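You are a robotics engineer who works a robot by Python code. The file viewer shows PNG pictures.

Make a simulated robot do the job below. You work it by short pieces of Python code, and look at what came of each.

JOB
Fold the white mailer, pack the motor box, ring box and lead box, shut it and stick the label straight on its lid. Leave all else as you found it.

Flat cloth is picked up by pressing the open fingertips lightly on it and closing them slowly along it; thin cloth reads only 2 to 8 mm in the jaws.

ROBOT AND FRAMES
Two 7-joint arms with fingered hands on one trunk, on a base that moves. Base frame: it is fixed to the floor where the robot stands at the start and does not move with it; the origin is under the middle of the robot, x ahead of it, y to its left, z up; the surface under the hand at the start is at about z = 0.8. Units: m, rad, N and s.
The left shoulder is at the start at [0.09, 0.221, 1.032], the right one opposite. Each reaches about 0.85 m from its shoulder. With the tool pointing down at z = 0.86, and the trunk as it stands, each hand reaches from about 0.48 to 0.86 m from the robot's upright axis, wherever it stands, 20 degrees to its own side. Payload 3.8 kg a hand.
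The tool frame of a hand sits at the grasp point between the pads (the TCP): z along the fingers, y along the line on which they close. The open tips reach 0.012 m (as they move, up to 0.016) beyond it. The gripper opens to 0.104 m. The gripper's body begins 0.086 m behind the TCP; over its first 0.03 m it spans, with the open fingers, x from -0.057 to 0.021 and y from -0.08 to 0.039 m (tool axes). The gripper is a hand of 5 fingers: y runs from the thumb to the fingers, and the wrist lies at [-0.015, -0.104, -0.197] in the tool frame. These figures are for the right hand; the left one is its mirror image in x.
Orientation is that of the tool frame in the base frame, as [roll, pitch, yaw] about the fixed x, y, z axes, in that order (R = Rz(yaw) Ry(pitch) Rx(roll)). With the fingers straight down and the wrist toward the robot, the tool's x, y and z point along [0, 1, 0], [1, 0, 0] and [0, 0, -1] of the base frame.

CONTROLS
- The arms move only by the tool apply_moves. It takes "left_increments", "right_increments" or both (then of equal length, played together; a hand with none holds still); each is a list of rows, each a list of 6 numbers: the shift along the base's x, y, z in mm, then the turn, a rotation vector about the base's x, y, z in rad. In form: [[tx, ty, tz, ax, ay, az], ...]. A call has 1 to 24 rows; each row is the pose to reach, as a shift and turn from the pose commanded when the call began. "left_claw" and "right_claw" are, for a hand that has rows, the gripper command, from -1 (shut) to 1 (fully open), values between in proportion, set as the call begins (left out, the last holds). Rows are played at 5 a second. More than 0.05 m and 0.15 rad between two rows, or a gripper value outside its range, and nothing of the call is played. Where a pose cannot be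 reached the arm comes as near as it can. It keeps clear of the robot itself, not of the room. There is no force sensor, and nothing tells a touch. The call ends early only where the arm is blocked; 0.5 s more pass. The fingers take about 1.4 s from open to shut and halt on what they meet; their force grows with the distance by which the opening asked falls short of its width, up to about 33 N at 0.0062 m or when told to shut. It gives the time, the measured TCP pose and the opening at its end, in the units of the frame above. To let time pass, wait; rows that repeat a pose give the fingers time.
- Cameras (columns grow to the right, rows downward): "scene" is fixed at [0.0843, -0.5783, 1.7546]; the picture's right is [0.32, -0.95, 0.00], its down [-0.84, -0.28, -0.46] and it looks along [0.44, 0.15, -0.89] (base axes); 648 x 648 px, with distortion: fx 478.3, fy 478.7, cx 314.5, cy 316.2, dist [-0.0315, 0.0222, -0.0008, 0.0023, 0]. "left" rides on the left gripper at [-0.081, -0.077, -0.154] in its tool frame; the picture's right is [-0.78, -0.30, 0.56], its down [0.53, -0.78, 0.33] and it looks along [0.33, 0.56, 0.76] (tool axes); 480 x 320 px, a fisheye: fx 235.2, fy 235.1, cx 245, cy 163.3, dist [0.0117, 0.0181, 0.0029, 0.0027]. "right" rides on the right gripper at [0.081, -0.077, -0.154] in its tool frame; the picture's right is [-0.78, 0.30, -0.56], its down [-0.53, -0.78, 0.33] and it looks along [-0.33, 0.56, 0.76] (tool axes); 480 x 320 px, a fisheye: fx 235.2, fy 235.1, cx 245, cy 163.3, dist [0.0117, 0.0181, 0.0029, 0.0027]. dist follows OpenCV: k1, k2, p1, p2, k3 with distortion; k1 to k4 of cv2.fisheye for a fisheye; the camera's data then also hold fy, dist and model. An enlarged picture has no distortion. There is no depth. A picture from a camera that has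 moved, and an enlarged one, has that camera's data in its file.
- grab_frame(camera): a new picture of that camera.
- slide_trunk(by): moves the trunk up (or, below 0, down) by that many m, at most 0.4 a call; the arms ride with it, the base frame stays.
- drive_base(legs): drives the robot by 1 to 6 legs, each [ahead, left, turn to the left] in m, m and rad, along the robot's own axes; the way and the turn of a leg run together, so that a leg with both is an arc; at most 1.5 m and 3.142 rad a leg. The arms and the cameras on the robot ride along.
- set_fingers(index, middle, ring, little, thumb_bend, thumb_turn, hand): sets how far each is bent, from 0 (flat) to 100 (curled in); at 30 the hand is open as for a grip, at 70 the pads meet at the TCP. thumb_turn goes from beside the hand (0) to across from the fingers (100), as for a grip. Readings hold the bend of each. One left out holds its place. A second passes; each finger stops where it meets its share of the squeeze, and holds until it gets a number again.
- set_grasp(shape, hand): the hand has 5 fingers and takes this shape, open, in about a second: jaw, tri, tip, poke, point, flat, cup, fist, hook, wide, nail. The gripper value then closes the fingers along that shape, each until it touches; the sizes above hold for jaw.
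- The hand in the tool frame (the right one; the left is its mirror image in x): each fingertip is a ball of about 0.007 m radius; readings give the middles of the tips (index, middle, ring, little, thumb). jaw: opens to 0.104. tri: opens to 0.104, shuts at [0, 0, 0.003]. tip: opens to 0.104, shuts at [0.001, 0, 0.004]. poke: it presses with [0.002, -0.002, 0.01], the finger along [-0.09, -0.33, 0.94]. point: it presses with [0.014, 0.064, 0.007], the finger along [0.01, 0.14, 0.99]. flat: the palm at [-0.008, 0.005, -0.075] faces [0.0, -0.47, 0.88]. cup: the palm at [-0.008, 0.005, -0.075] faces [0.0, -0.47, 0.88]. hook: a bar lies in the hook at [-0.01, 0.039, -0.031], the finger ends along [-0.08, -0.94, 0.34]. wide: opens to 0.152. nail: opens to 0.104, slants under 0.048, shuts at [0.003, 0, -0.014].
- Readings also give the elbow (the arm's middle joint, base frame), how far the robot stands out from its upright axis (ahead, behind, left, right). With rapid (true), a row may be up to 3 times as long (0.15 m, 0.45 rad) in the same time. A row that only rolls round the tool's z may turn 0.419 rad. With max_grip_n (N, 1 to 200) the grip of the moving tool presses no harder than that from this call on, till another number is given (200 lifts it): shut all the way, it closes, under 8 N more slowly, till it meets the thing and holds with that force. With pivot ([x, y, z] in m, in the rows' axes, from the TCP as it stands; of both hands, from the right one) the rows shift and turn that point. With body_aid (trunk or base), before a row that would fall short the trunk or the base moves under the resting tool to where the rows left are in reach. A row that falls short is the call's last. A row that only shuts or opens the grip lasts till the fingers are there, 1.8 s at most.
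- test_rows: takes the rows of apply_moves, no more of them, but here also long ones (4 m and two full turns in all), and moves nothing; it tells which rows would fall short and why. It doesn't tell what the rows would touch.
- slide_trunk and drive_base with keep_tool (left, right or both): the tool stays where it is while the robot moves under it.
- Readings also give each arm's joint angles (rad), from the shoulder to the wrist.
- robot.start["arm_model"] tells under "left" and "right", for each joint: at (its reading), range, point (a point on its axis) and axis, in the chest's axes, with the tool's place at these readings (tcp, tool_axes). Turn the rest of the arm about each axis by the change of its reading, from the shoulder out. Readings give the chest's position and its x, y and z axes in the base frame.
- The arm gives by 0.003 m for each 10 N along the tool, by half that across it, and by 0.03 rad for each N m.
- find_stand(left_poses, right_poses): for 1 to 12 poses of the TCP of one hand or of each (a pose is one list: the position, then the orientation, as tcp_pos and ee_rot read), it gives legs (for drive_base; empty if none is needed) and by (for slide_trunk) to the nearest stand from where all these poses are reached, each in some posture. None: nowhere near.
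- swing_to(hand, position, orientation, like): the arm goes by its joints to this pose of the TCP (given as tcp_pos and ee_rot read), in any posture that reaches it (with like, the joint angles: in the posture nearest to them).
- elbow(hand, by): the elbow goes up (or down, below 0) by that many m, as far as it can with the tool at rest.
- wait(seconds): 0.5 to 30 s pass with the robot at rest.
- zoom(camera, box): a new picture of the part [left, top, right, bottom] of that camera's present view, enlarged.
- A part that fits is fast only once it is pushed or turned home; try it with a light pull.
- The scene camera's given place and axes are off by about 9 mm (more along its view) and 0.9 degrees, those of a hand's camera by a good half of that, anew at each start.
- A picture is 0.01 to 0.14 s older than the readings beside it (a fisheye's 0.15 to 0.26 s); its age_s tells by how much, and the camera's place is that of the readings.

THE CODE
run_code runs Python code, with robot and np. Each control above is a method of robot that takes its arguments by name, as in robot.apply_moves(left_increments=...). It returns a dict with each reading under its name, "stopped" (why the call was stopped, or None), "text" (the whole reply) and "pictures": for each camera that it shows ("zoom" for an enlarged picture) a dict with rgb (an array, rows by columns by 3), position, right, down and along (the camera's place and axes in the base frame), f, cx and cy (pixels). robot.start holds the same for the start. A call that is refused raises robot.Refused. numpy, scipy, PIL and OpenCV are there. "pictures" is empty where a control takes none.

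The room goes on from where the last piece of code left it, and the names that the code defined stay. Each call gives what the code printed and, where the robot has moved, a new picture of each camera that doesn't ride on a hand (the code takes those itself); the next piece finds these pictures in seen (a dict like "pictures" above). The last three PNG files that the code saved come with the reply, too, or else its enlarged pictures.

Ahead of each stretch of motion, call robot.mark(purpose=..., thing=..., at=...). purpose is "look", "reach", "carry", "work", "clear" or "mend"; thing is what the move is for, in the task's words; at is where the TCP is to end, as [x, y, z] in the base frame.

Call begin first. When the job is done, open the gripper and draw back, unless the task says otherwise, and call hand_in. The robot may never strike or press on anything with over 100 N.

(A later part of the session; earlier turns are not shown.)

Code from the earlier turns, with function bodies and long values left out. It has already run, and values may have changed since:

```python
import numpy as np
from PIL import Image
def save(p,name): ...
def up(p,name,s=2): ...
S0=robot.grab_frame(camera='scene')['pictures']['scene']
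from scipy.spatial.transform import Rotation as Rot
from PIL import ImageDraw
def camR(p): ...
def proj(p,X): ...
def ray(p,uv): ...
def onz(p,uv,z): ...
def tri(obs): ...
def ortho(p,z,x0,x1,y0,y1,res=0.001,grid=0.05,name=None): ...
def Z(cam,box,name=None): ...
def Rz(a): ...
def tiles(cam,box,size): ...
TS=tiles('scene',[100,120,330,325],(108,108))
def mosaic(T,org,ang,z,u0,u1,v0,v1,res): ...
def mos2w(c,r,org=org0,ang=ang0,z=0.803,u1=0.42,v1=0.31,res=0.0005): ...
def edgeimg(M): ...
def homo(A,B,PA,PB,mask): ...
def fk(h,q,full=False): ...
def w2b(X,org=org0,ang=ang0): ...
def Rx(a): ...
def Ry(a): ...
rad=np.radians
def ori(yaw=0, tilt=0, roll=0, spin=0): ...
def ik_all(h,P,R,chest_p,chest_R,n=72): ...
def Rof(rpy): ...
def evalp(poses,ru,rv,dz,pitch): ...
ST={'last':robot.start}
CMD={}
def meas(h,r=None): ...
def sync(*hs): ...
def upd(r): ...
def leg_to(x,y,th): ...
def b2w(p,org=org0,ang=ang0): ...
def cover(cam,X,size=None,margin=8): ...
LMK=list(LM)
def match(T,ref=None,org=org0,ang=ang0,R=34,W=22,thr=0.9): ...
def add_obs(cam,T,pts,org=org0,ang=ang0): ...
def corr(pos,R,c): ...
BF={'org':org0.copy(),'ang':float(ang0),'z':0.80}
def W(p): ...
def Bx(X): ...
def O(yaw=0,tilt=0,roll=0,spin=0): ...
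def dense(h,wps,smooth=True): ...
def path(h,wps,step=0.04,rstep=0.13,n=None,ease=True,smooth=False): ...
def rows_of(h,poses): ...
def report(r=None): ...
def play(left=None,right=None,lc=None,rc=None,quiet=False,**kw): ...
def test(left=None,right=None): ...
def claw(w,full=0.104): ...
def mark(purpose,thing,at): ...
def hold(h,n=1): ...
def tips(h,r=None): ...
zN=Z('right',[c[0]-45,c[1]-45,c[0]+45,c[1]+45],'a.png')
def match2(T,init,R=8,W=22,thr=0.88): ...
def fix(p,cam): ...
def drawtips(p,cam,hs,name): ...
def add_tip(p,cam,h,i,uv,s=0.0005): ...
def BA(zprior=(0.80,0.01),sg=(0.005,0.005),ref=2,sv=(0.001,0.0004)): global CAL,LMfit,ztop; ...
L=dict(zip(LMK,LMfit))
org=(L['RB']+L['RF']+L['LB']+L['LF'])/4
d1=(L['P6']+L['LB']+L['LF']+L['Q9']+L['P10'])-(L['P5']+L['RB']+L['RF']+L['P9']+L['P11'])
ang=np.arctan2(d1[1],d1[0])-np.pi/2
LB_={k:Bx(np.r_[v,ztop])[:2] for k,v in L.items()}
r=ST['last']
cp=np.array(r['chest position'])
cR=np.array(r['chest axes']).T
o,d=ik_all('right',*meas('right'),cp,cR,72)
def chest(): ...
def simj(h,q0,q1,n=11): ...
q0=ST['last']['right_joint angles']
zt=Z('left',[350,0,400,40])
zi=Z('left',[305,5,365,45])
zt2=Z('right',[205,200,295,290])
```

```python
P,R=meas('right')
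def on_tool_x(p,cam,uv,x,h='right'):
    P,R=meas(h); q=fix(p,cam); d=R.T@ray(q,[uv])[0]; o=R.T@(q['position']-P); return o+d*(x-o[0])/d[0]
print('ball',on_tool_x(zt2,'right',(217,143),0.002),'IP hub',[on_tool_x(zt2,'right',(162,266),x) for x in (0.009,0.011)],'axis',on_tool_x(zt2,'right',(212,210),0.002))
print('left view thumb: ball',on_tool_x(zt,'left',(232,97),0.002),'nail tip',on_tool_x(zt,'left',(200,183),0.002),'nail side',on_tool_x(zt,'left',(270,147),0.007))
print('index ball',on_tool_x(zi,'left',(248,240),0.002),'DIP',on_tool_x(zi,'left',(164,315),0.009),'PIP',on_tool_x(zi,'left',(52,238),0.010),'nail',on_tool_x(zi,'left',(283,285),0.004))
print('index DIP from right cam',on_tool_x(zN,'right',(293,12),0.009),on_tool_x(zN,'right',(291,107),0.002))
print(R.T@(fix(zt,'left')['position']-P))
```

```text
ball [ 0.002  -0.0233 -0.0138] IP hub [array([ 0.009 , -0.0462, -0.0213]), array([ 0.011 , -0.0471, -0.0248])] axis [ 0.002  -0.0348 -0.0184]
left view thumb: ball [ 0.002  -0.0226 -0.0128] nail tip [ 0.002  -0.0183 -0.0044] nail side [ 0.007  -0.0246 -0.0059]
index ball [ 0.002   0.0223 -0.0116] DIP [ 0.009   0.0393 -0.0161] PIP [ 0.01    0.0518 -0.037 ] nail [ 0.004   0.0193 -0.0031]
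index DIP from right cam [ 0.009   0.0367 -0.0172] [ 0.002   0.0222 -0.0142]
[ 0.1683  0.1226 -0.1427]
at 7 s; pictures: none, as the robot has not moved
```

```python
def rpy(R): return [float(x) for x in Rot.from_matrix(R).as_euler('xyz')]
def best_q(h,P,R,zmin=0.12,zmax=0.36,near=None):
    o,d=ik_all(h,P,R,*chest(),72); o=[x for x in o if zmin<Bx(x[2])[2]<zmax and x[1][1]<1.57 and (near is None or np.abs(x[1]-near).max()<1.5)]
    return (max(o,key=lambda x:x[0]) if o else None),d
NT=np.array([0.002,-0.0188,-0.0056])   # right thumb nail tip in the tool frame
Rn=O(10,4)
Pn=W([-0.170,-0.035,0.06])-Rn@NT
b,d=best_q('right',Pn,Rn,zmax=0.3,near=np.array([2.16,0.72,-1.72,2.47,1.02,-1.33,1.51])); print(b,d,Bx(b[2]))
mark('reach','white mailer front wall',Pn)
try:
    r=upd(robot.swing_to(hand='right',position=[float(x) for x in Pn],orientation=rpy(Rn),like=[float(x) for x in b[1]])); CMD['right']=(Pn,Rn); report()
except robot.Refused as e: print('refused',e)
```

```text
(np.float64(0.5218778586078276), array([ 2.1235,  0.5335, -1.7299,  2.3824,  0.9986, -1.4853,  1.7458]), array([ 0.341 , -0.2791,  1.0977])) 0.28665149203368684 [-0.2122 -0.3895  0.2995]
left tcp [-0.01    0.0865  0.0615] err mm [ 0.   3.  -0.3] rot [-0.001  0.002  0.002] w 0.1037 q [1.295, 0.775, -0.757, 1.717, 1.562, -1.447, -0.546] elb [-0.27  0.36  0.13]
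right tcp [-0.1516 -0.0327  0.0554] err mm [-0.8  1.  -0.4] rot [ 0.002  0.001 -0.001] w 0.0303 q [2.053, 0.539, -1.676, 2.382, 0.969, -1.532, 1.719] elb [-0.21 -0.39  0.28]
at 12 s; pictures: scene
```

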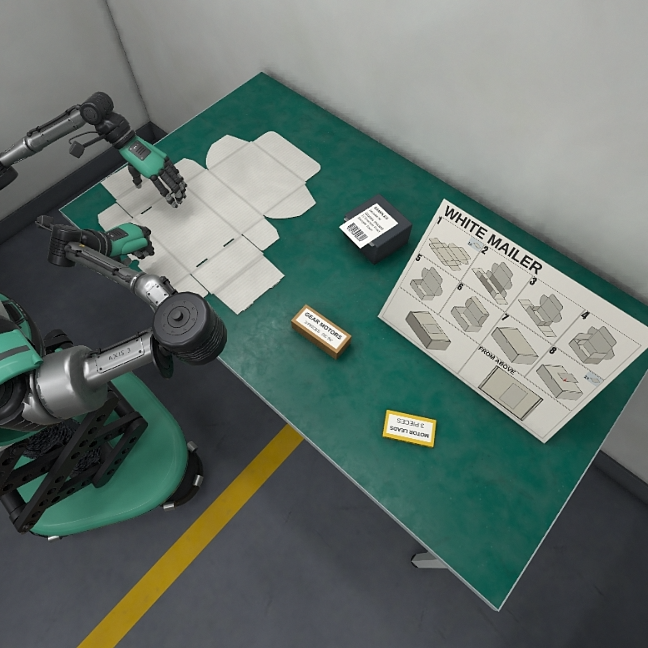

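```python
sync('left')
mark('reach','white mailer front wall',W([-0.165,-0.035,0]))
pl=path('left',[(W([0.0,0.112,0.022]),O(-75)),(W([0.0,0.112,0.0095]),O(-75))],step=0.02,n=4)
pl=[(W([-0.004,0.102,0.042]),O(-75)),(W([0.0,0.112,0.022]),O(-75)),(W([0.0,0.112,0.013]),O(-75)),(W([0.0,0.112,0.0095]),O(-75))]
pr=[(W([-0.167,-0.035,z])-Rn@NT,Rn) for z in (0.035,0.012,0.003,-0.001)]
r=play(pl,pr)
print(tips('left'),tips('right')); print(r['left_bend'],r['right_bend'])
def zoom_at(cam,X,size,name=None,dx=0,dy=0):
    p=robot.grab_frame(camera=cam)['pictures'][cam]; h,w=p['rgb'].shape[:2]; c=proj(fix(p,cam),W(X))+[dx,dy]
    l=int(np.clip(c[0]-size/2,0,w-size)); t=int(np.clip(c[1]-size/2,0,h-size))
    return fix(Z(cam,[l,t,l+size,t+size],name),cam)
za=zoom_at('left',[-0.16,-0.035,0.005],60,'a.png'); zb=zoom_at('right',[-0.16,-0.035,0.005],70,'b.png'); zc=zoom_at('right',[0.01,0.055,0.005],60,'c.png')
```

```text
MSG ["left joints allow a turn about the tool's z of: [2.269, -3.491]", "right joints allow a turn about the tool's z of: [1.396, -4.363]"]
left tcp [0.0017 0.1136 0.0137] err mm [1.7 1.6 4.2] rot [-0.015 -0.012  0.001] w 0.1028 q [1.201, 0.812, -0.747, 1.665, 1.56, -1.375, -0.688] elb [-0.29  0.37  0.12]
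right tcp [-0.1492 -0.0329 -0.005 ] err mm [-1.4  0.8  0.2] rot [ 0.002 -0.004 -0.002] w 0.0307 q [1.962, 0.518, -1.819, 2.368, 0.777, -1.487, 1.785] elb [-0.2  -0.38  0.25]
[[ 0.011   0.0563  0.0117]
 [ 0.0275  0.0598  0.0118]
 [ 0.0445  0.0624  0.0154]
 [ 0.0577  0.0692  0.0341]
 [-0.0144  0.17    0.0106]] [[-0.1292 -0.0275  0.0108]
 [-0.1549 -0.0429  0.0414]
 [-0.1553 -0.0585  0.0504]
 [-0.1556 -0.0709  0.0556]
 [-0.1733 -0.035   0.0076]]
[30.0, 30.0, 30.0, 30.0, 30.0, 97.0] [70.0, 93.0, 95.0, 96.0, 50.0, 100.0]
at 13 s; pictures: scene, a.png, b.png, c.png
```

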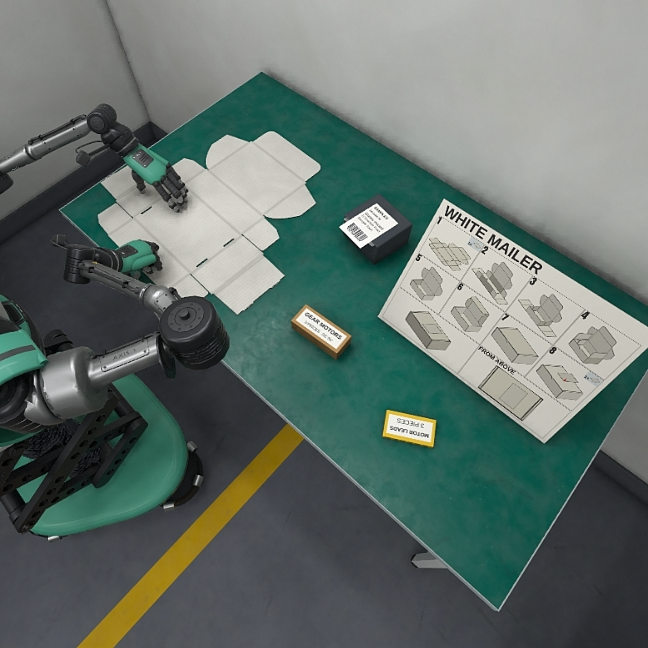

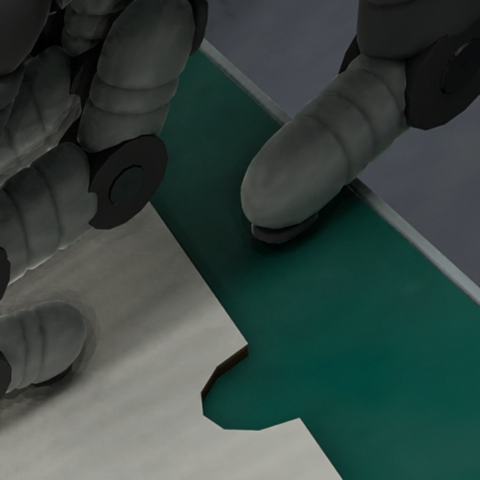

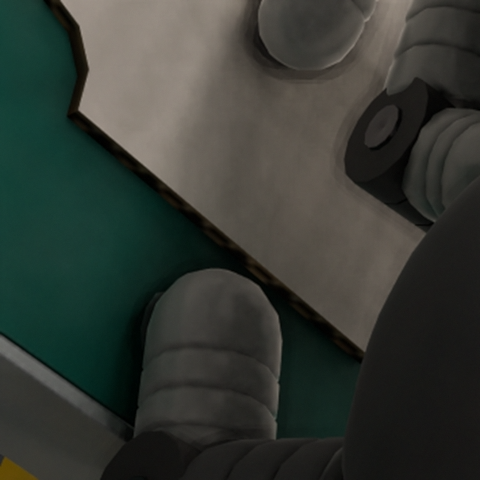

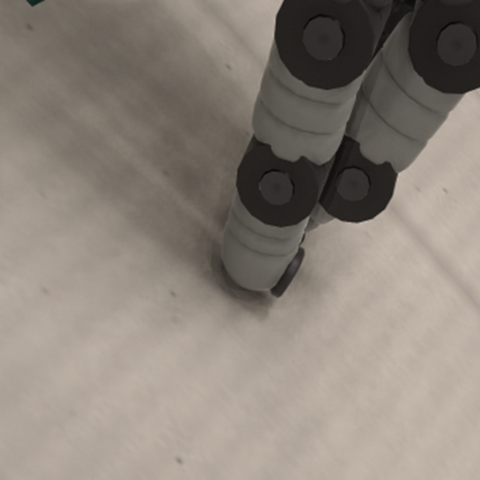

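```python
import re
def report(r=None):
    r=r or ST['last']
    for h in ('left','right'):
        P,R=meas(h,r); e=Rz(-BF['ang'])@(P-CMD[h][0])*1000; er=Rz(-BF['ang'])@Rot.from_matrix(R@CMD[h][1].T).as_rotvec()
        print(h,'tcp',Bx(P).round(4),'err mm',e.round(1),'rot',er.round(3),'w',r[h+'_gripper_width'],'q',np.round(r[h+'_joint angles'],2),'elb',Bx(r[h+'_elbow']).round(2))
mark('work','white mailer front wall',W([-0.13,-0.035,0.02]))
Rn=O(10,7)
def nail(p,R=None,T=None):
    R=Rn if R is None else R
    return (W(p)-R@(NT if T is None else T),R)
pr=[nail([-0.162,-0.035,-0.002]),nail([-0.157,-0.035,-0.002]),nail([-0.154,-0.035,-0.002]),nail([-0.154,-0.035,0.003]),nail([-0.1535,-0.035,0.010])]
r=play(None,pr)
print(tips('right')[4])
za=zoom_at('left',[-0.155,-0.035,0.01],60,'a.png'); zb=zoom_at('right',[-0.155,-0.035,0.01],80,'b.png')
```

```text
MSG ["right joints allow a turn about the tool's z of: [1.396, -4.363]"]
left tcp [0.0023 0.1134 0.0136] err mm [2.3 1.4 4.1] rot [-0.018 -0.015  0.002] w 0.104 q [ 1.19  0.81 -0.74  1.67  1.56 -1.37 -0.69] elb [-0.29  0.37  0.12]
right tcp [-0.1359 -0.0322  0.0068] err mm [-1.8  1.4  0. ] rot [ 0.001 -0.    -0.   ] w 0.0298 q [ 1.98  0.52 -1.82  2.36  0.75 -1.48  1.78] elb [-0.2  -0.39  0.26]
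[-0.1607 -0.0352  0.0175]
at 15 s; pictures: scene, a.png, b.png
```

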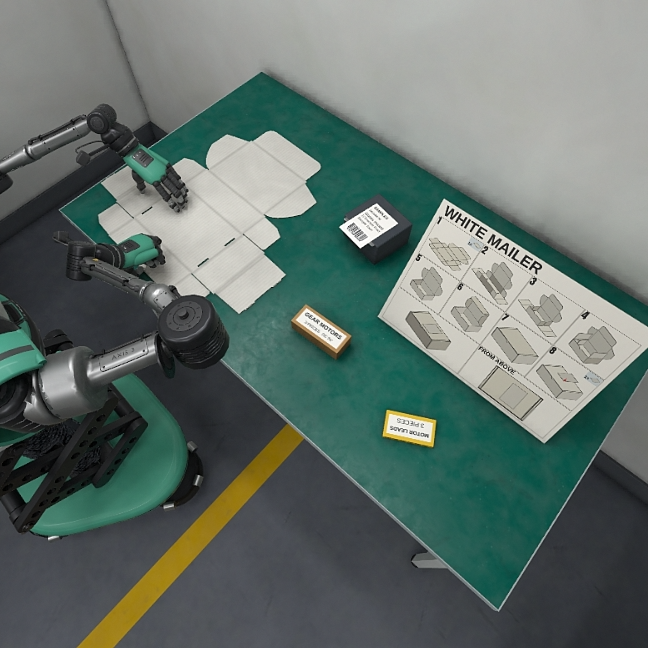

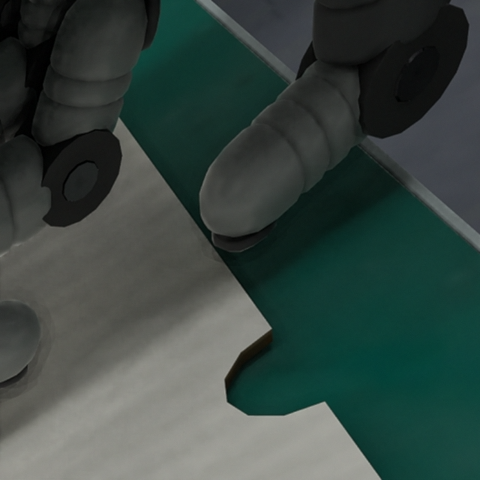

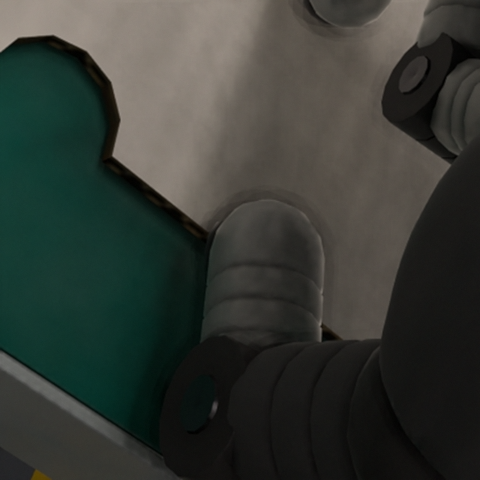

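```python
X,e=tri([(za,(272,329)),(zb,(107,156))]); print(Bx(X),e)
def topview(cam,name,z=0.002,res=0.0006,u=(-0.2,0.42),v=(-0.31,0.31),draw=True):
    U,V=np.meshgrid(np.linspace(*u,12),np.linspace(*v,12)); T,p=cover(cam,W(np.c_[U.ravel(),V.ravel(),np.full(U.size,z)]))
    T=[fix(p,cam)]*0+[fix(t,cam) for t in T]
    M=mosaic(T,BF['org'],BF['ang'],BF['z']+z,u[0],u[1],v[0],v[1],res); I=Image.fromarray(M); d=ImageDraw.Draw(I)
    if draw:
        for k,q in LB_.items():
            c=(v[1]-q[1])/res; r_=(u[1]-q[0])/res; d.ellipse([c-3,r_-3,c+3,r_+3],outline=(255,0,0))
    I.save(name); return M
M=topview('scene','a.png')
```

```text
[-0.1558 -0.0137  0.003 ] [array([0.2, 0.1]), array([ 0.2, -0.2])]
at 15 s; pictures: a.png
```

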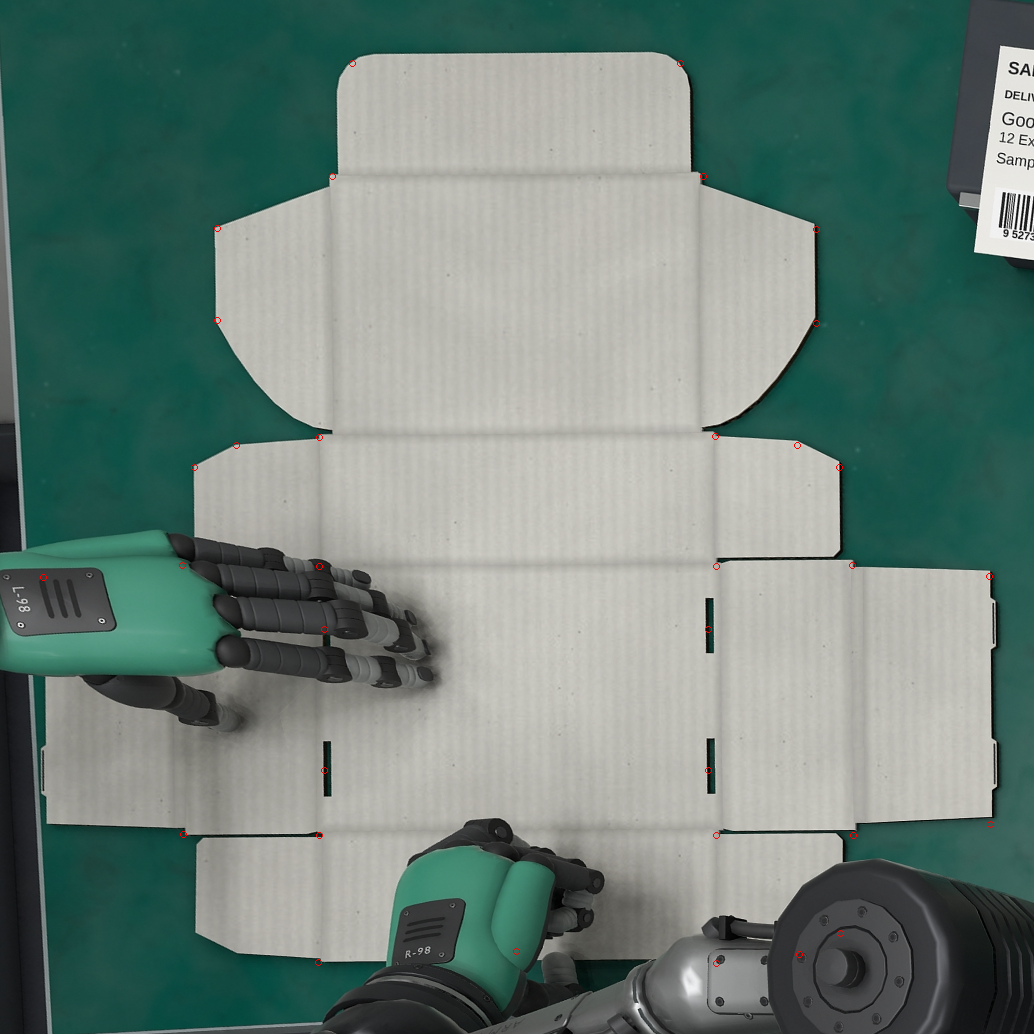

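```python
TF=dict(BF); TF['org']=BF['org'].copy()
def WT(p):
    q=b2w(np.array(p,float),TF['org'],TF['ang']); q[...,2]+=TF['z']; return q
def BT(X):
    q=w2b(np.array(X,float),TF['org'],TF['ang']); q[...,2]-=TF['z']; return q
def OT(yaw=0,tilt=0,roll=0,spin=0): return Rz(TF['ang'])@ori(yaw,tilt,roll,spin)
PL0,RL0=CMD['left']
def dragpose(t,c=(-0.072,0.10),th=11.6):
    G=Rz(rad(th)*t); o=WT([0,0,0]); return (G@(PL0-o)+WT([c[0]*t,c[1]*t,0]),G@RL0)
full=[dragpose(t) for t in np.linspace(0.1,1,10)]
Rr=OT(35,10)
TB=np.array([0.002,-0.0231,-0.0144])
prr=path('right',[(WT([-0.165,-0.03,0.045])-Rn@TB,Rn),(WT([-0.245,0.03,0.04])-Rr@TB,Rr)],step=0.03)
test(full,prr)
mark('carry','white mailer',full[-1][0])
r=play([dragpose(t) for t in (0.0,0.06,0.15,0.25)],prr)
M=topview('scene','a.png',res=0.0008,v=(-0.31,0.45),u=(-0.28,0.42))
```

```text
left every row is in reach
left fingertips at the last pose, as now bent (base frame): [[0.711, 0.143, 0.805], [0.728, 0.141, 0.804], [0.745, 0.141, 0.808], [0.76, 0.144, 0.827], [0.718, 0.261, 0.806]]
right every row is in reach
right fingertips at the last pose, as now bent (base frame): [[0.546, 0.116, 0.845], [0.516, 0.101, 0.874], [0.514, 0.085, 0.882], [0.514, 0.073, 0.888], [0.502, 0.11, 0.838]]
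MSG ["left joints allow a turn about the tool's z of: [2.443, -3.316]", "right joints allow a turn about the tool's z of: [1.396, -1.047]"]
left tcp [-0.0214  0.1346  0.0152] err mm [ 2.3 -2.2  5.7] rot [-0.017 -0.011 -0.003] w 0.104 q [ 1.12  0.93 -0.7   1.78  1.59 -1.34 -0.65] elb [-0.32  0.4   0.12]
right tcp [-0.2228  0.0423  0.0297] err mm [ 0.4 -0.5 -0.2] rot [ 0.003  0.001 -0.002] w 0.0298 q [ 2.01  0.35 -1.76  2.46  0.72 -1.38  1.67] elb [-0.19 -0.34  0.27]
at 16 s; pictures: scene, a.png
```

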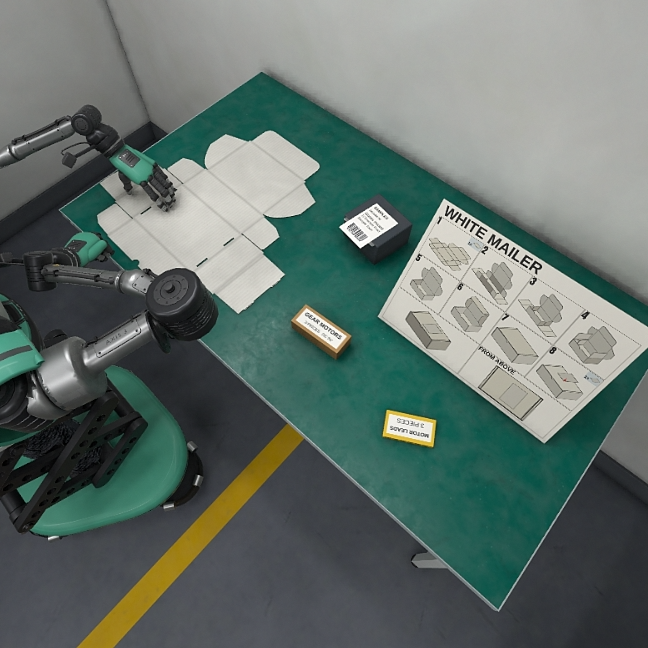

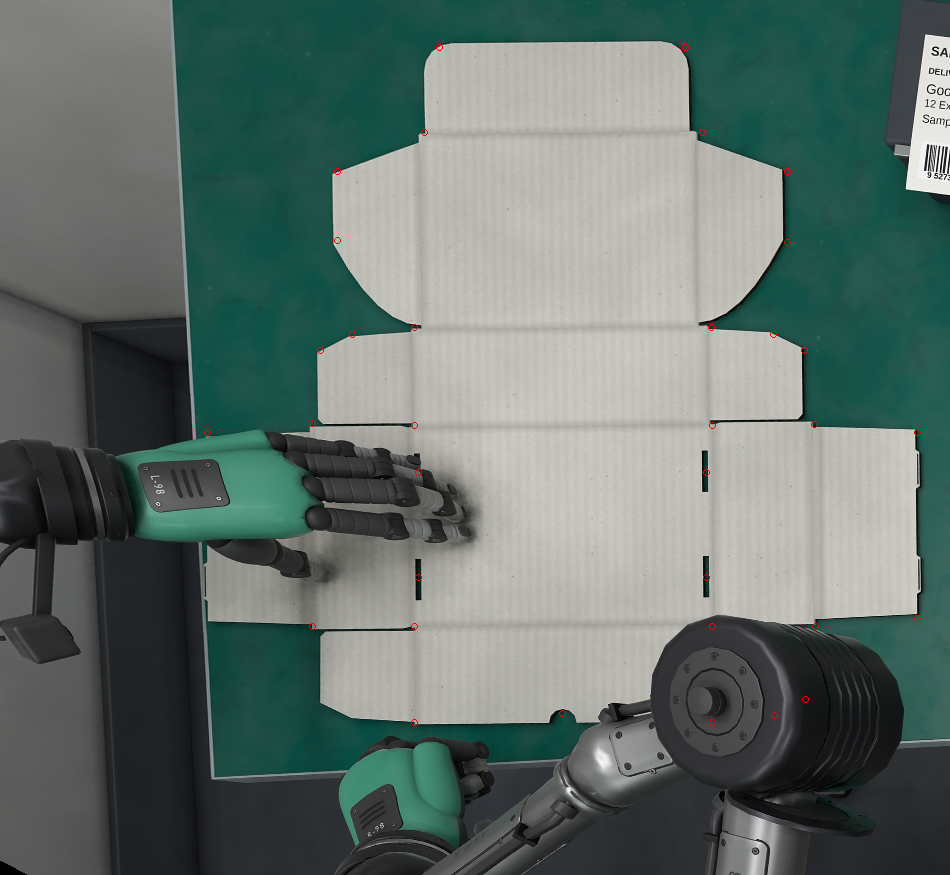

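```python
mark('mend','white mailer',W([0,0.085,0.012]))
r=play([(W([-0.02,0.13,0.022]),O(-75)),(W([-0.01,0.105,0.024]),O(-77)),(W([0.0,0.08,0.022]),O(-80))],None,quiet=True)
r=upd(robot.set_fingers(index=15,middle=15,ring=15,little=15,thumb_bend=8,hand='left'))
print(r['left_bend'],r['left_fingertips']); print(tips('left'))
tp=tips('left'); za=zoom_at('right',tp[0],50,'a.png'); zb=zoom_at('right',tp[4],50,'b.png'); zc=zoom_at('left',tp[4],90,'c.png')
```

```text
MSG ["left joints allow a turn about the tool's z of: [2.269, -3.491]"]
[19.0, 15.0, 15.0, 17.0, 0.0, 100.0] [[-0.0084, 0.0728, -0.0051], [0.0112, 0.0839, -0.0021], [0.0302, 0.0796, -0.0087], [0.0488, 0.0648, -0.025], [0.0016, -0.0752, -0.0058]]
[[ 0.0061  0.0088  0.0293]
 [ 0.0273  0.0012  0.0262]
 [ 0.0453  0.0087  0.0328]
 [ 0.0611  0.0266  0.049 ]
 [-0.0094  0.1564  0.0296]]
at 19 s; pictures: scene, a.png, b.png, c.png
```

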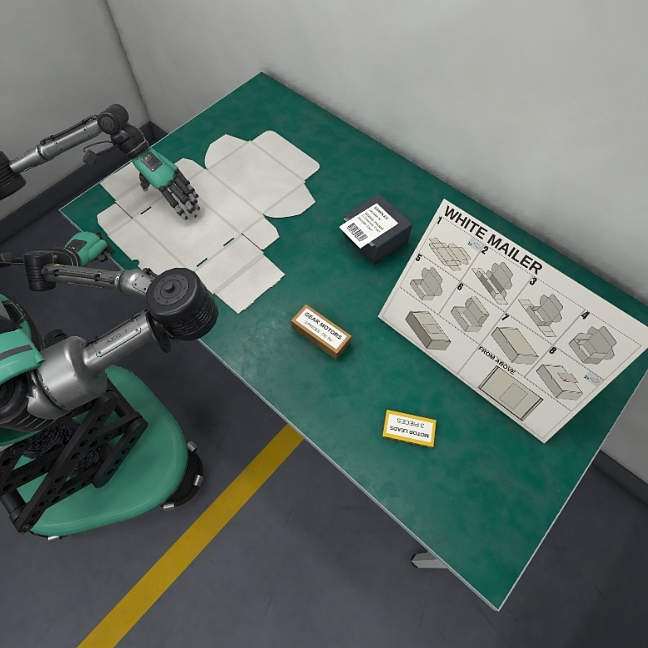

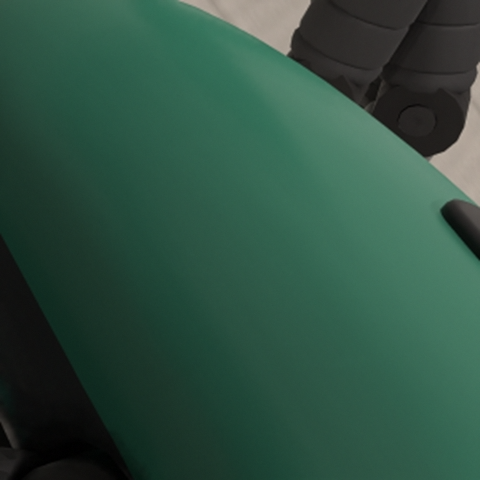

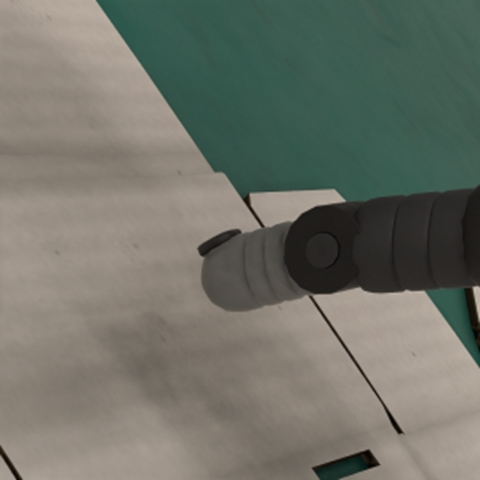

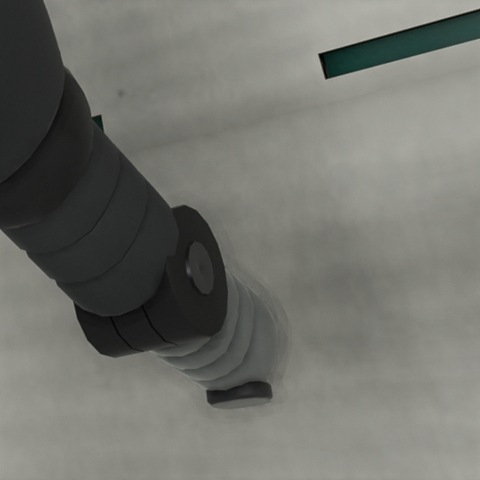

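```python
P,R=meas('left')
X,e=tri([(zb,(322,250)),(zc,(200,268))]); print('IP hub tool',R.T@(X-P),e)
za=zoom_at('scene',tips('left')[1]+[0,0.02,0.03],108,'a.png')
zb2=zoom_at('left',tips('left')[1],80,'b.png')
```

```text
IP hub tool [-0.007  -0.0642 -0.0236] [array([-2.7, -2.4]), array([-2.7, -5.1])]
at 19 s; pictures: a.png, b.png
```

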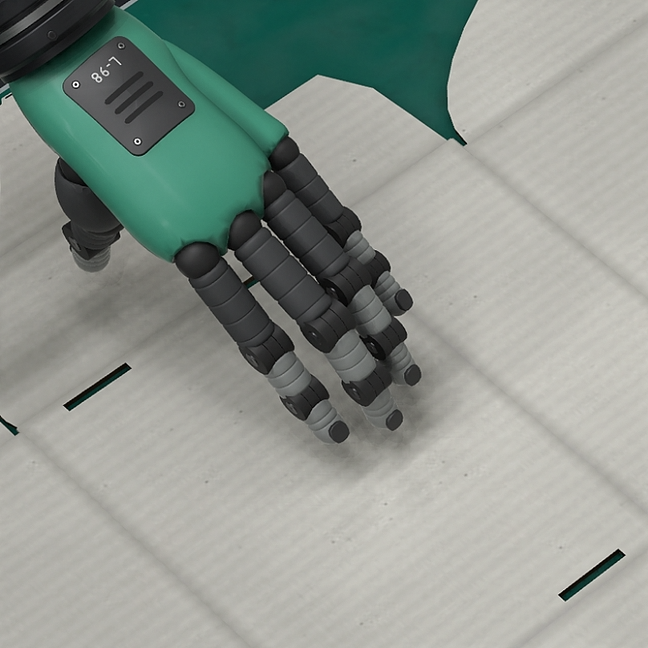

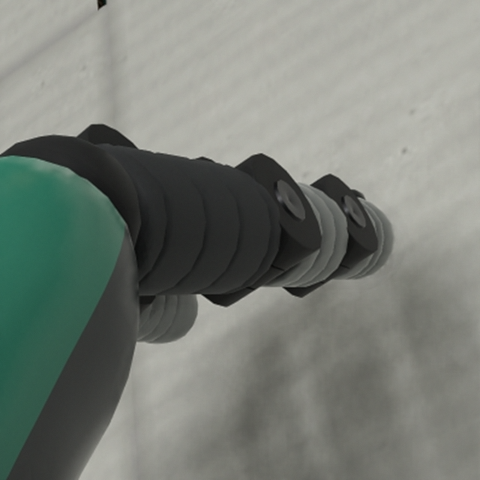

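```python
PL0,RL0=W([0,0.08,0.001]),O(-80,1)
mark('carry','white mailer',dragpose(1)[0])
r=play([(W([0,0.08,0.009]),O(-80,1)),(PL0,RL0),(PL0,RL0)]+[dragpose(t) for t in (0.05,0.14,0.25)],None)
print(tips('left'))
M=topview('scene','a.png',res=0.0008,v=(-0.31,0.45),u=(-0.28,0.42))
```

```text
MSG ["left joints allow a turn about the tool's z of: [2.443, -3.316]"]
left tcp [-0.0217  0.1023  0.0059] err mm [ 0.4 -2.6  4.9] rot [ 0.    -0.007 -0.001] w 0.1385 q [ 1.15  0.84 -0.75  1.74  1.57 -1.35 -0.69] elb [-0.3   0.38  0.12]
right tcp [-0.2231  0.0424  0.0296] err mm [ 0.1 -0.4 -0.3] rot [ 0.002  0.    -0.002] w 0.0298 q [ 2.01  0.36 -1.77  2.46  0.72 -1.37  1.67] elb [-0.19 -0.34  0.27]
[[-0.0126  0.0247  0.0138]
 [ 0.0069  0.0223  0.0103]
 [ 0.0254  0.0316  0.0163]
 [ 0.0401  0.0468  0.0344]
 [-0.0282  0.1774  0.0114]]
at 20 s; pictures: scene, a.png
```

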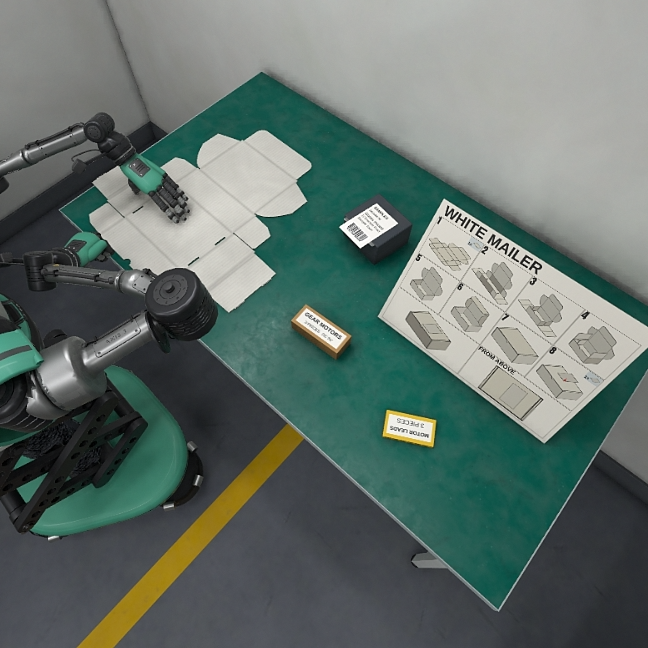

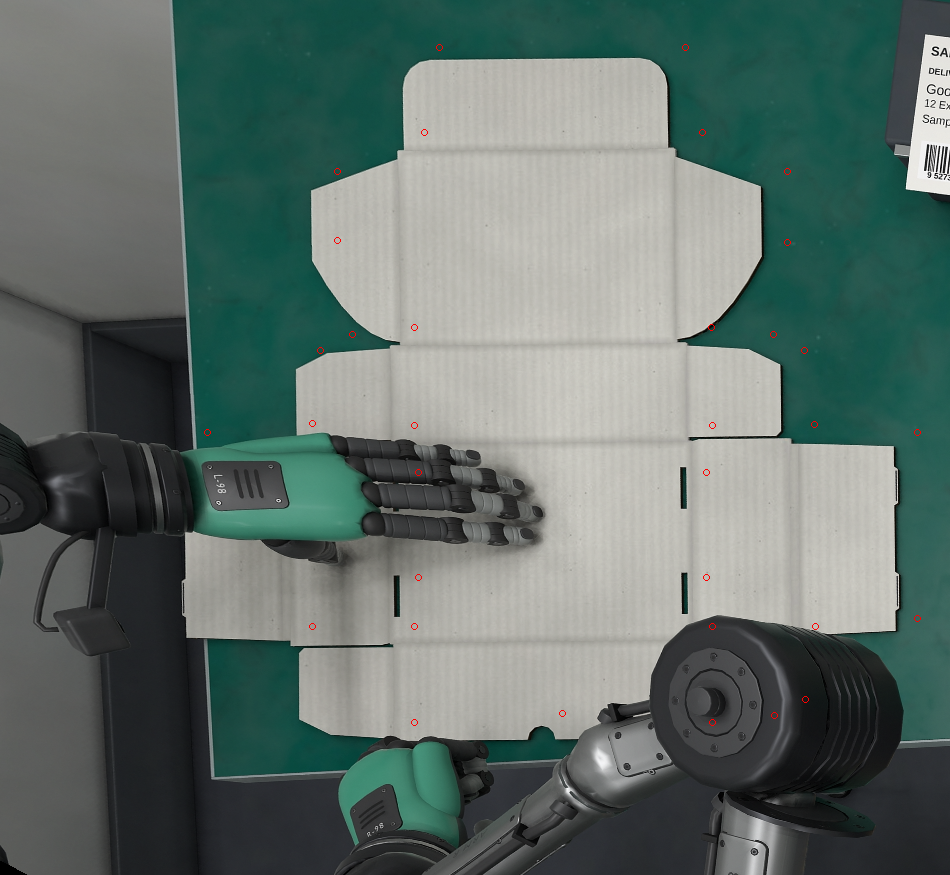

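```python
PL0,RL0=W([0,0.08,0.0003]),O(-80,2.2)
def dp(t,t2): 
    G=Rz(rad(13)*t2); o=WT([0,0,0]); return (G@(PL0-o)+WT([-0.074*t,0.105*t,0]),G@RL0)
r=play([dp(0.27,0.24)]+[dp(t,min(1,t+0.06*np.sin(np.pi*t))) for t in (0.36,0.48,0.6,0.72,0.84,0.94,1.0)],None)
print(tips('left'))
M=topview('scene','a.png',res=0.0008,v=(-0.31,0.45),u=(-0.28,0.42))
```

```text
MSG ["left joints allow a turn about the tool's z of: [2.793, -2.967]"]
left tcp [-0.0923  0.18    0.0056] err mm [-0.3 -2.9  5.3] rot [ 0.011 -0.008 -0.009] w 0.1392 q [ 0.83  1.31 -0.55  2.06  1.75 -1.11 -0.64] elb [-0.41  0.45  0.17]
right tcp [-0.2228  0.0417  0.0303] err mm [ 0.4 -1.2  0.4] rot [ 0.002  0.    -0.002] w 0.0298 q [ 2.01  0.36 -1.77  2.46  0.72 -1.37  1.67] elb [-0.19 -0.34  0.27]
[[-0.0704  0.1052  0.0145]
 [-0.0457  0.1087  0.0098]
 [-0.0342  0.1183  0.0171]
 [-0.0224  0.136   0.0352]
 [-0.1102  0.2544  0.0105]]
at 22 s; pictures: scene, a.png
```

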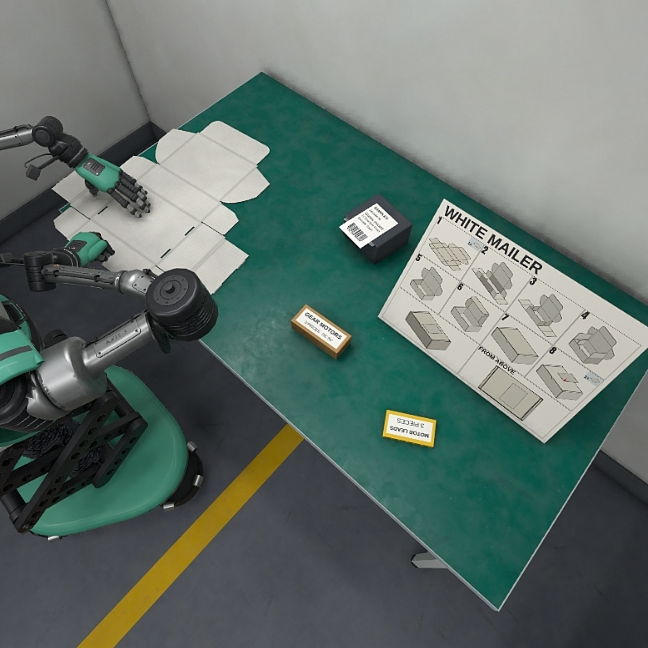

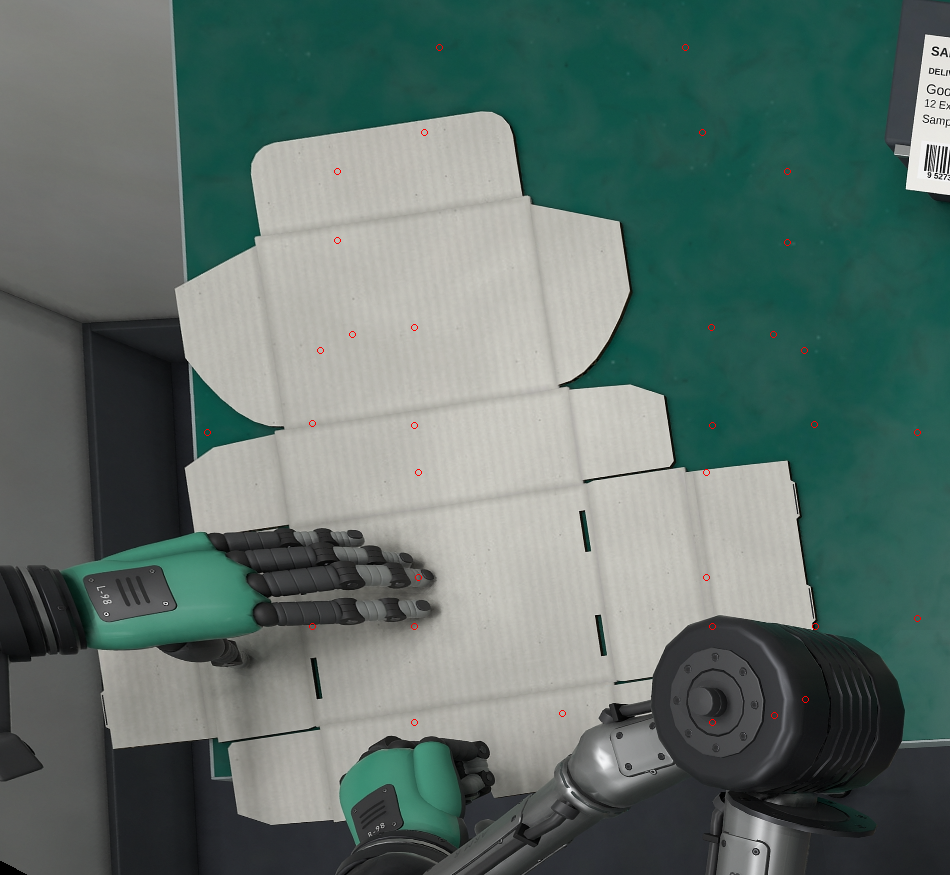

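```python
def fit_pose(pts,res=0.0008,u1=0.42,v1=0.45,frame=None):
    fr=frame or BF
    A=np.array([LB_[k] for k in pts]); B=np.array([[u1-r_*res,v1-c*res] for c,r_ in pts.values()])
    a=A-A.mean(0); b=B-B.mean(0); th=np.arctan2((a[:,0]*b[:,1]-a[:,1]*b[:,0]).sum(),(a*b).sum()); G=Rz(th)[:2,:2]; c=B.mean(0)-G@A.mean(0)
    print('c',c,'th',np.degrees(th),'res',np.abs(A@G.T+c-B).max()); return c,th
c,th=fit_pose(dict(P6=(175,289),P5=(620,222),P7=(530,196),P8=(255,237),P1=(788,461),RB=(585,531),RF=(601,635),LF=(316,678),P11=(664,396)))
P1_,R1_=CMD['left']; o=WT([c[0],c[1]+0.06,0])
def dp2(t):
    G=Rz(rad(5.5)*t); return (G@(P1_-o)+o+(WT([0.002*t,0.018*t,0])-WT([0,0,0])),G@R1_)
r=play([dp2(t) for t in (0.3,0.7,1)],None)
mark('reach','white mailer front wall',WT([-0.22,0.05,-0.01]))
r=upd(robot.set_fingers(index=93,hand='right')); print(r['right_bend'],r['right_fingertips'])
M=topview('scene','a.png',res=0.0008,v=(-0.31,0.45),u=(-0.28,0.42))
p=robot.grab_frame(camera='right')['pictures']['right']; up(p,'r.png')
```

```text
c [-0.0638  0.0896] th 8.590979595755243 res 0.0006035206981029329
MSG ["left joints allow a turn about the tool's z of: [2.793, -2.967]"]
left tcp [-0.0916  0.1987  0.0052] err mm [1.5 0.6 4.9] rot [ 0.02  -0.003 -0.007] w 0.1392 q [ 0.78  1.4  -0.53  2.08  1.76 -1.03 -0.58] elb [-0.42  0.46  0.19]
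right tcp [-0.2227  0.0417  0.0304] err mm [ 0.5 -1.1  0.5] rot [ 0.002  0.    -0.002] w 0.0298 q [ 2.01  0.36 -1.77  2.46  0.72 -1.37  1.67] elb [-0.19 -0.34  0.27]
[91.0, 93.0, 95.0, 96.0, 50.0, 100.0] [[0.0052, -0.0128, -0.0412], [-0.0089, -0.0039, -0.0469], [-0.0241, -0.0063, -0.0561], [-0.0363, -0.0083, -0.0615], [0.0021, -0.0229, -0.0145]]
at 25 s; pictures: scene, a.png, r.png
```

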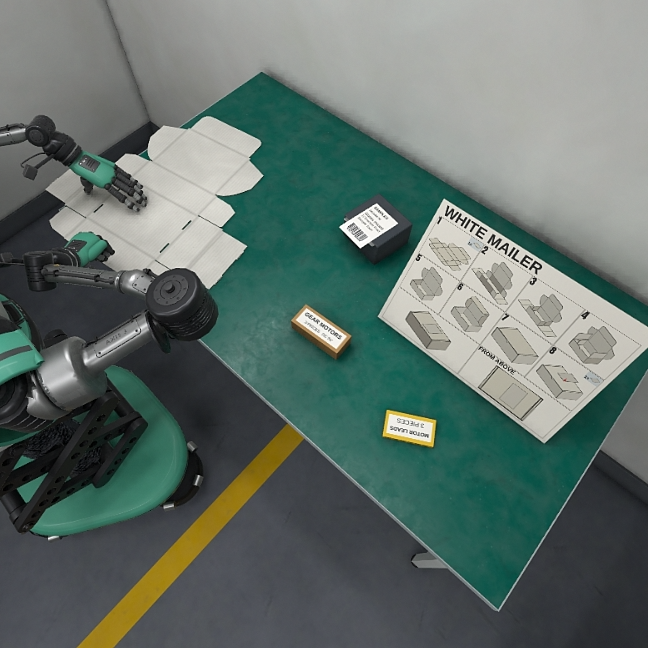

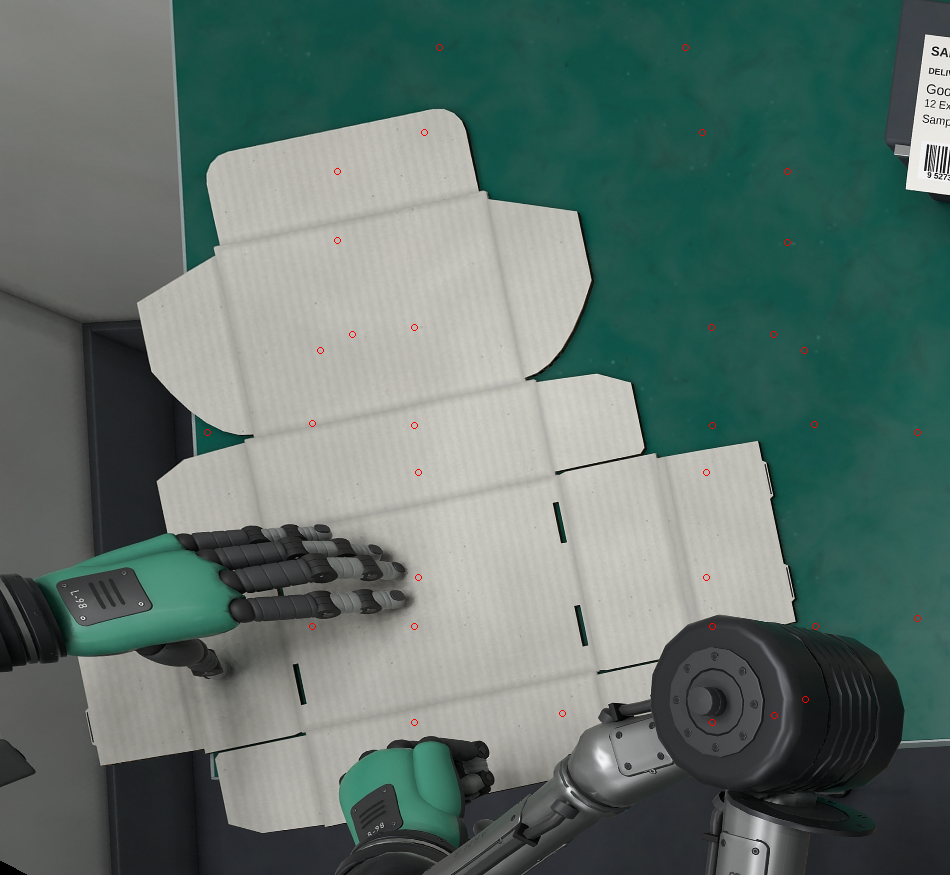

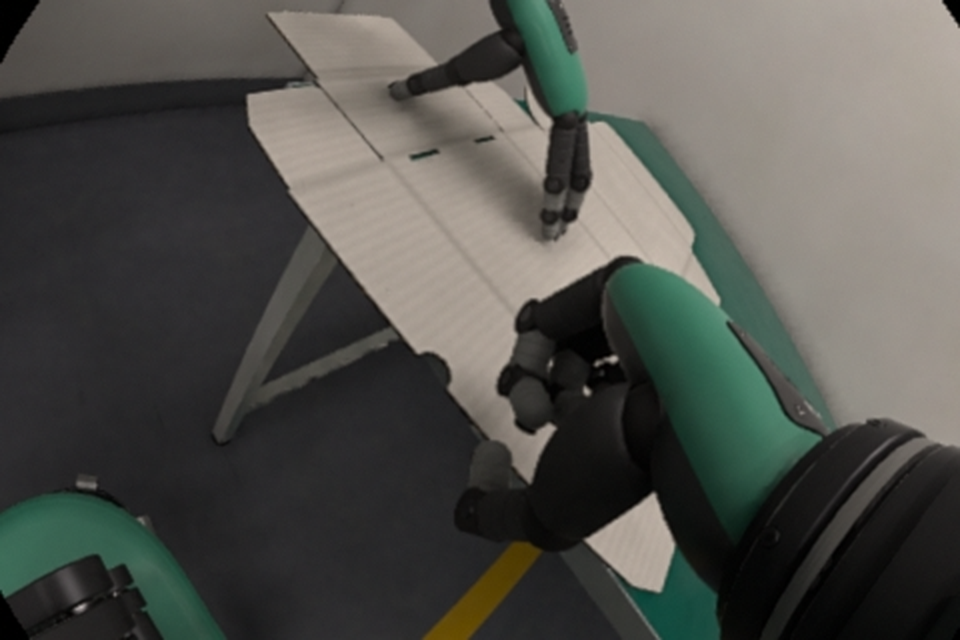

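```python
c,th=fit_pose(dict(P6=(137,303),P5=(577,212),P7=(486,191),P8=(214,246),P1=(758,442),RB=(559.5,522),RF=(581,625.5),LF=(299.5,684),P11=(631,383)))
def set_frame(c,th):
    o=W([c[0],c[1],0]); BF['org']=o[:2].copy(); BF['ang']=BF['ang']+float(th); print('frame in T',BT(o),np.degrees(BF['ang']-TF['ang']))
set_frame(c,th); BF['z']+=0.0007
print(tips('left')); print(tips('right'))
TB=np.array(ST['last']['right_fingertips'][4])
def at(p,R,T): return (W(p)-R@np.array(T),R)
def front_pt(phi,r_,v,n=0.0085):
    f=rad(phi); return [-0.080-r_*np.cos(f)-n*np.sin(f), v, 0.001+r_*np.sin(f)-n*np.cos(f)]
Rf=O(23,15)
pre=[at([-0.178,-0.04,0.015],O(23,12),TB),at([-0.174,-0.03,-0.008],Rf,TB),at([-0.166,-0.027,-0.0125],Rf,TB),at([-0.154,-0.025,-0.0115],Rf,TB)]
arc=[at(front_pt(f,r_,-0.025),Rf,TB) for f,r_ in ((5,0.073),(15,0.071),(30,0.068),(45,0.067),(60,0.067),(75,0.067),(90,0.067),(102,0.067),(112,0.067))]
test(None,pre+arc)
```

```text
c [-0.0626  0.1067] th 11.712519946043757 res 0.0009161347966177846
frame in T [-0.0626  0.1067  0.    ] 11.71251994604376
[[ 0.0042  0.0197  0.0133]
 [ 0.0266  0.0204  0.0103]
 [ 0.0415  0.029   0.0159]
 [ 0.0551  0.0453  0.034 ]
 [-0.021   0.1719  0.0099]]
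[[-0.1901 -0.0341  0.068 ]
 [-0.1774 -0.044   0.0751]
 [-0.1751 -0.0595  0.0838]
 [-0.1729 -0.0719  0.0887]
 [-0.1938 -0.039   0.0399]]
right every row is in reach
right fingertips at the last pose, as now bent (base frame): [[0.635, 0.091, 0.895], [0.643, 0.078, 0.902], [0.64, 0.063, 0.909], [0.639, 0.05, 0.915], [0.632, 0.088, 0.866]]
at 25 s; pictures: scene
```

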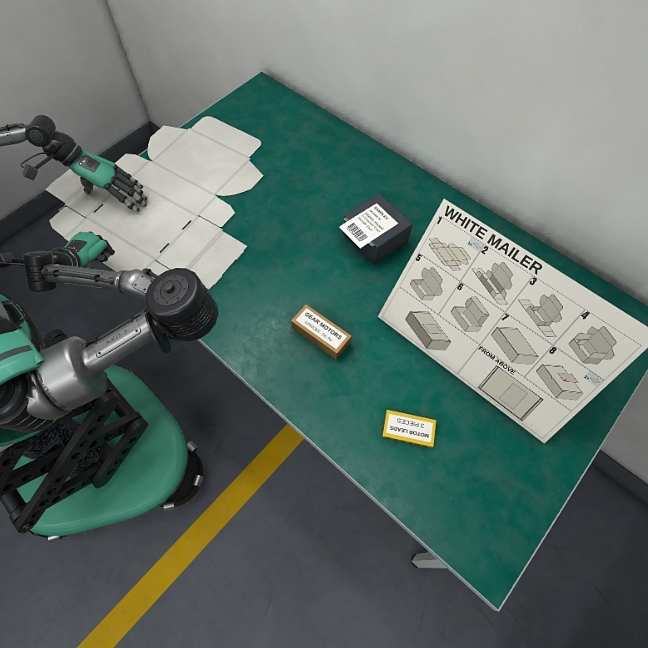

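```python
Rf=O(23,18)
pre=[at([-0.180,-0.035,0.015],O(23,14),TB),at([-0.174,-0.028,-0.007],Rf,TB),at([-0.165,-0.025,-0.0105],Rf,TB),at([-0.154,-0.025,-0.010],Rf,TB)]
arc=[at(front_pt(f,r_,-0.025),Rf,TB) for f,r_ in ((5,0.073),(15,0.071),(30,0.068),(45,0.067))]
mark('work','white mailer front wall',arc[-1][0])
r=play(None,pre+arc)
def snap(*cams):
    out={}
    for c in cams:
        p=robot.grab_frame(camera=c)['pictures'][c]; up(p,c[0]+'.png'); out[c]=fix(p,c)
    return out
snap('left','right'); zs=zoom_at('scene',[0,0,0.03],200,'a.png')
```

```text
MSG ["right joints allow a turn about the tool's z of: [1.571, -1.047]"]
left tcp [-0.0093  0.0957  0.0045] err mm [ 2.  -0.   4.9] rot [ 0.005 -0.013 -0.015] w 0.1395 q [ 0.77  1.4  -0.53  2.08  1.78 -1.02 -0.6 ] elb [-0.28  0.42  0.19]
right tcp [-0.1076 -0.0171  0.0363] err mm [ 0.8 -0.4  0.6] rot [-0.002 -0.     0.005] w 0.0183 q [ 2.01  0.35 -1.82  2.34  0.55 -1.27  1.66] elb [-0.21 -0.41  0.27]
at 27 s; pictures: scene, l.png, r.png, a.png
```

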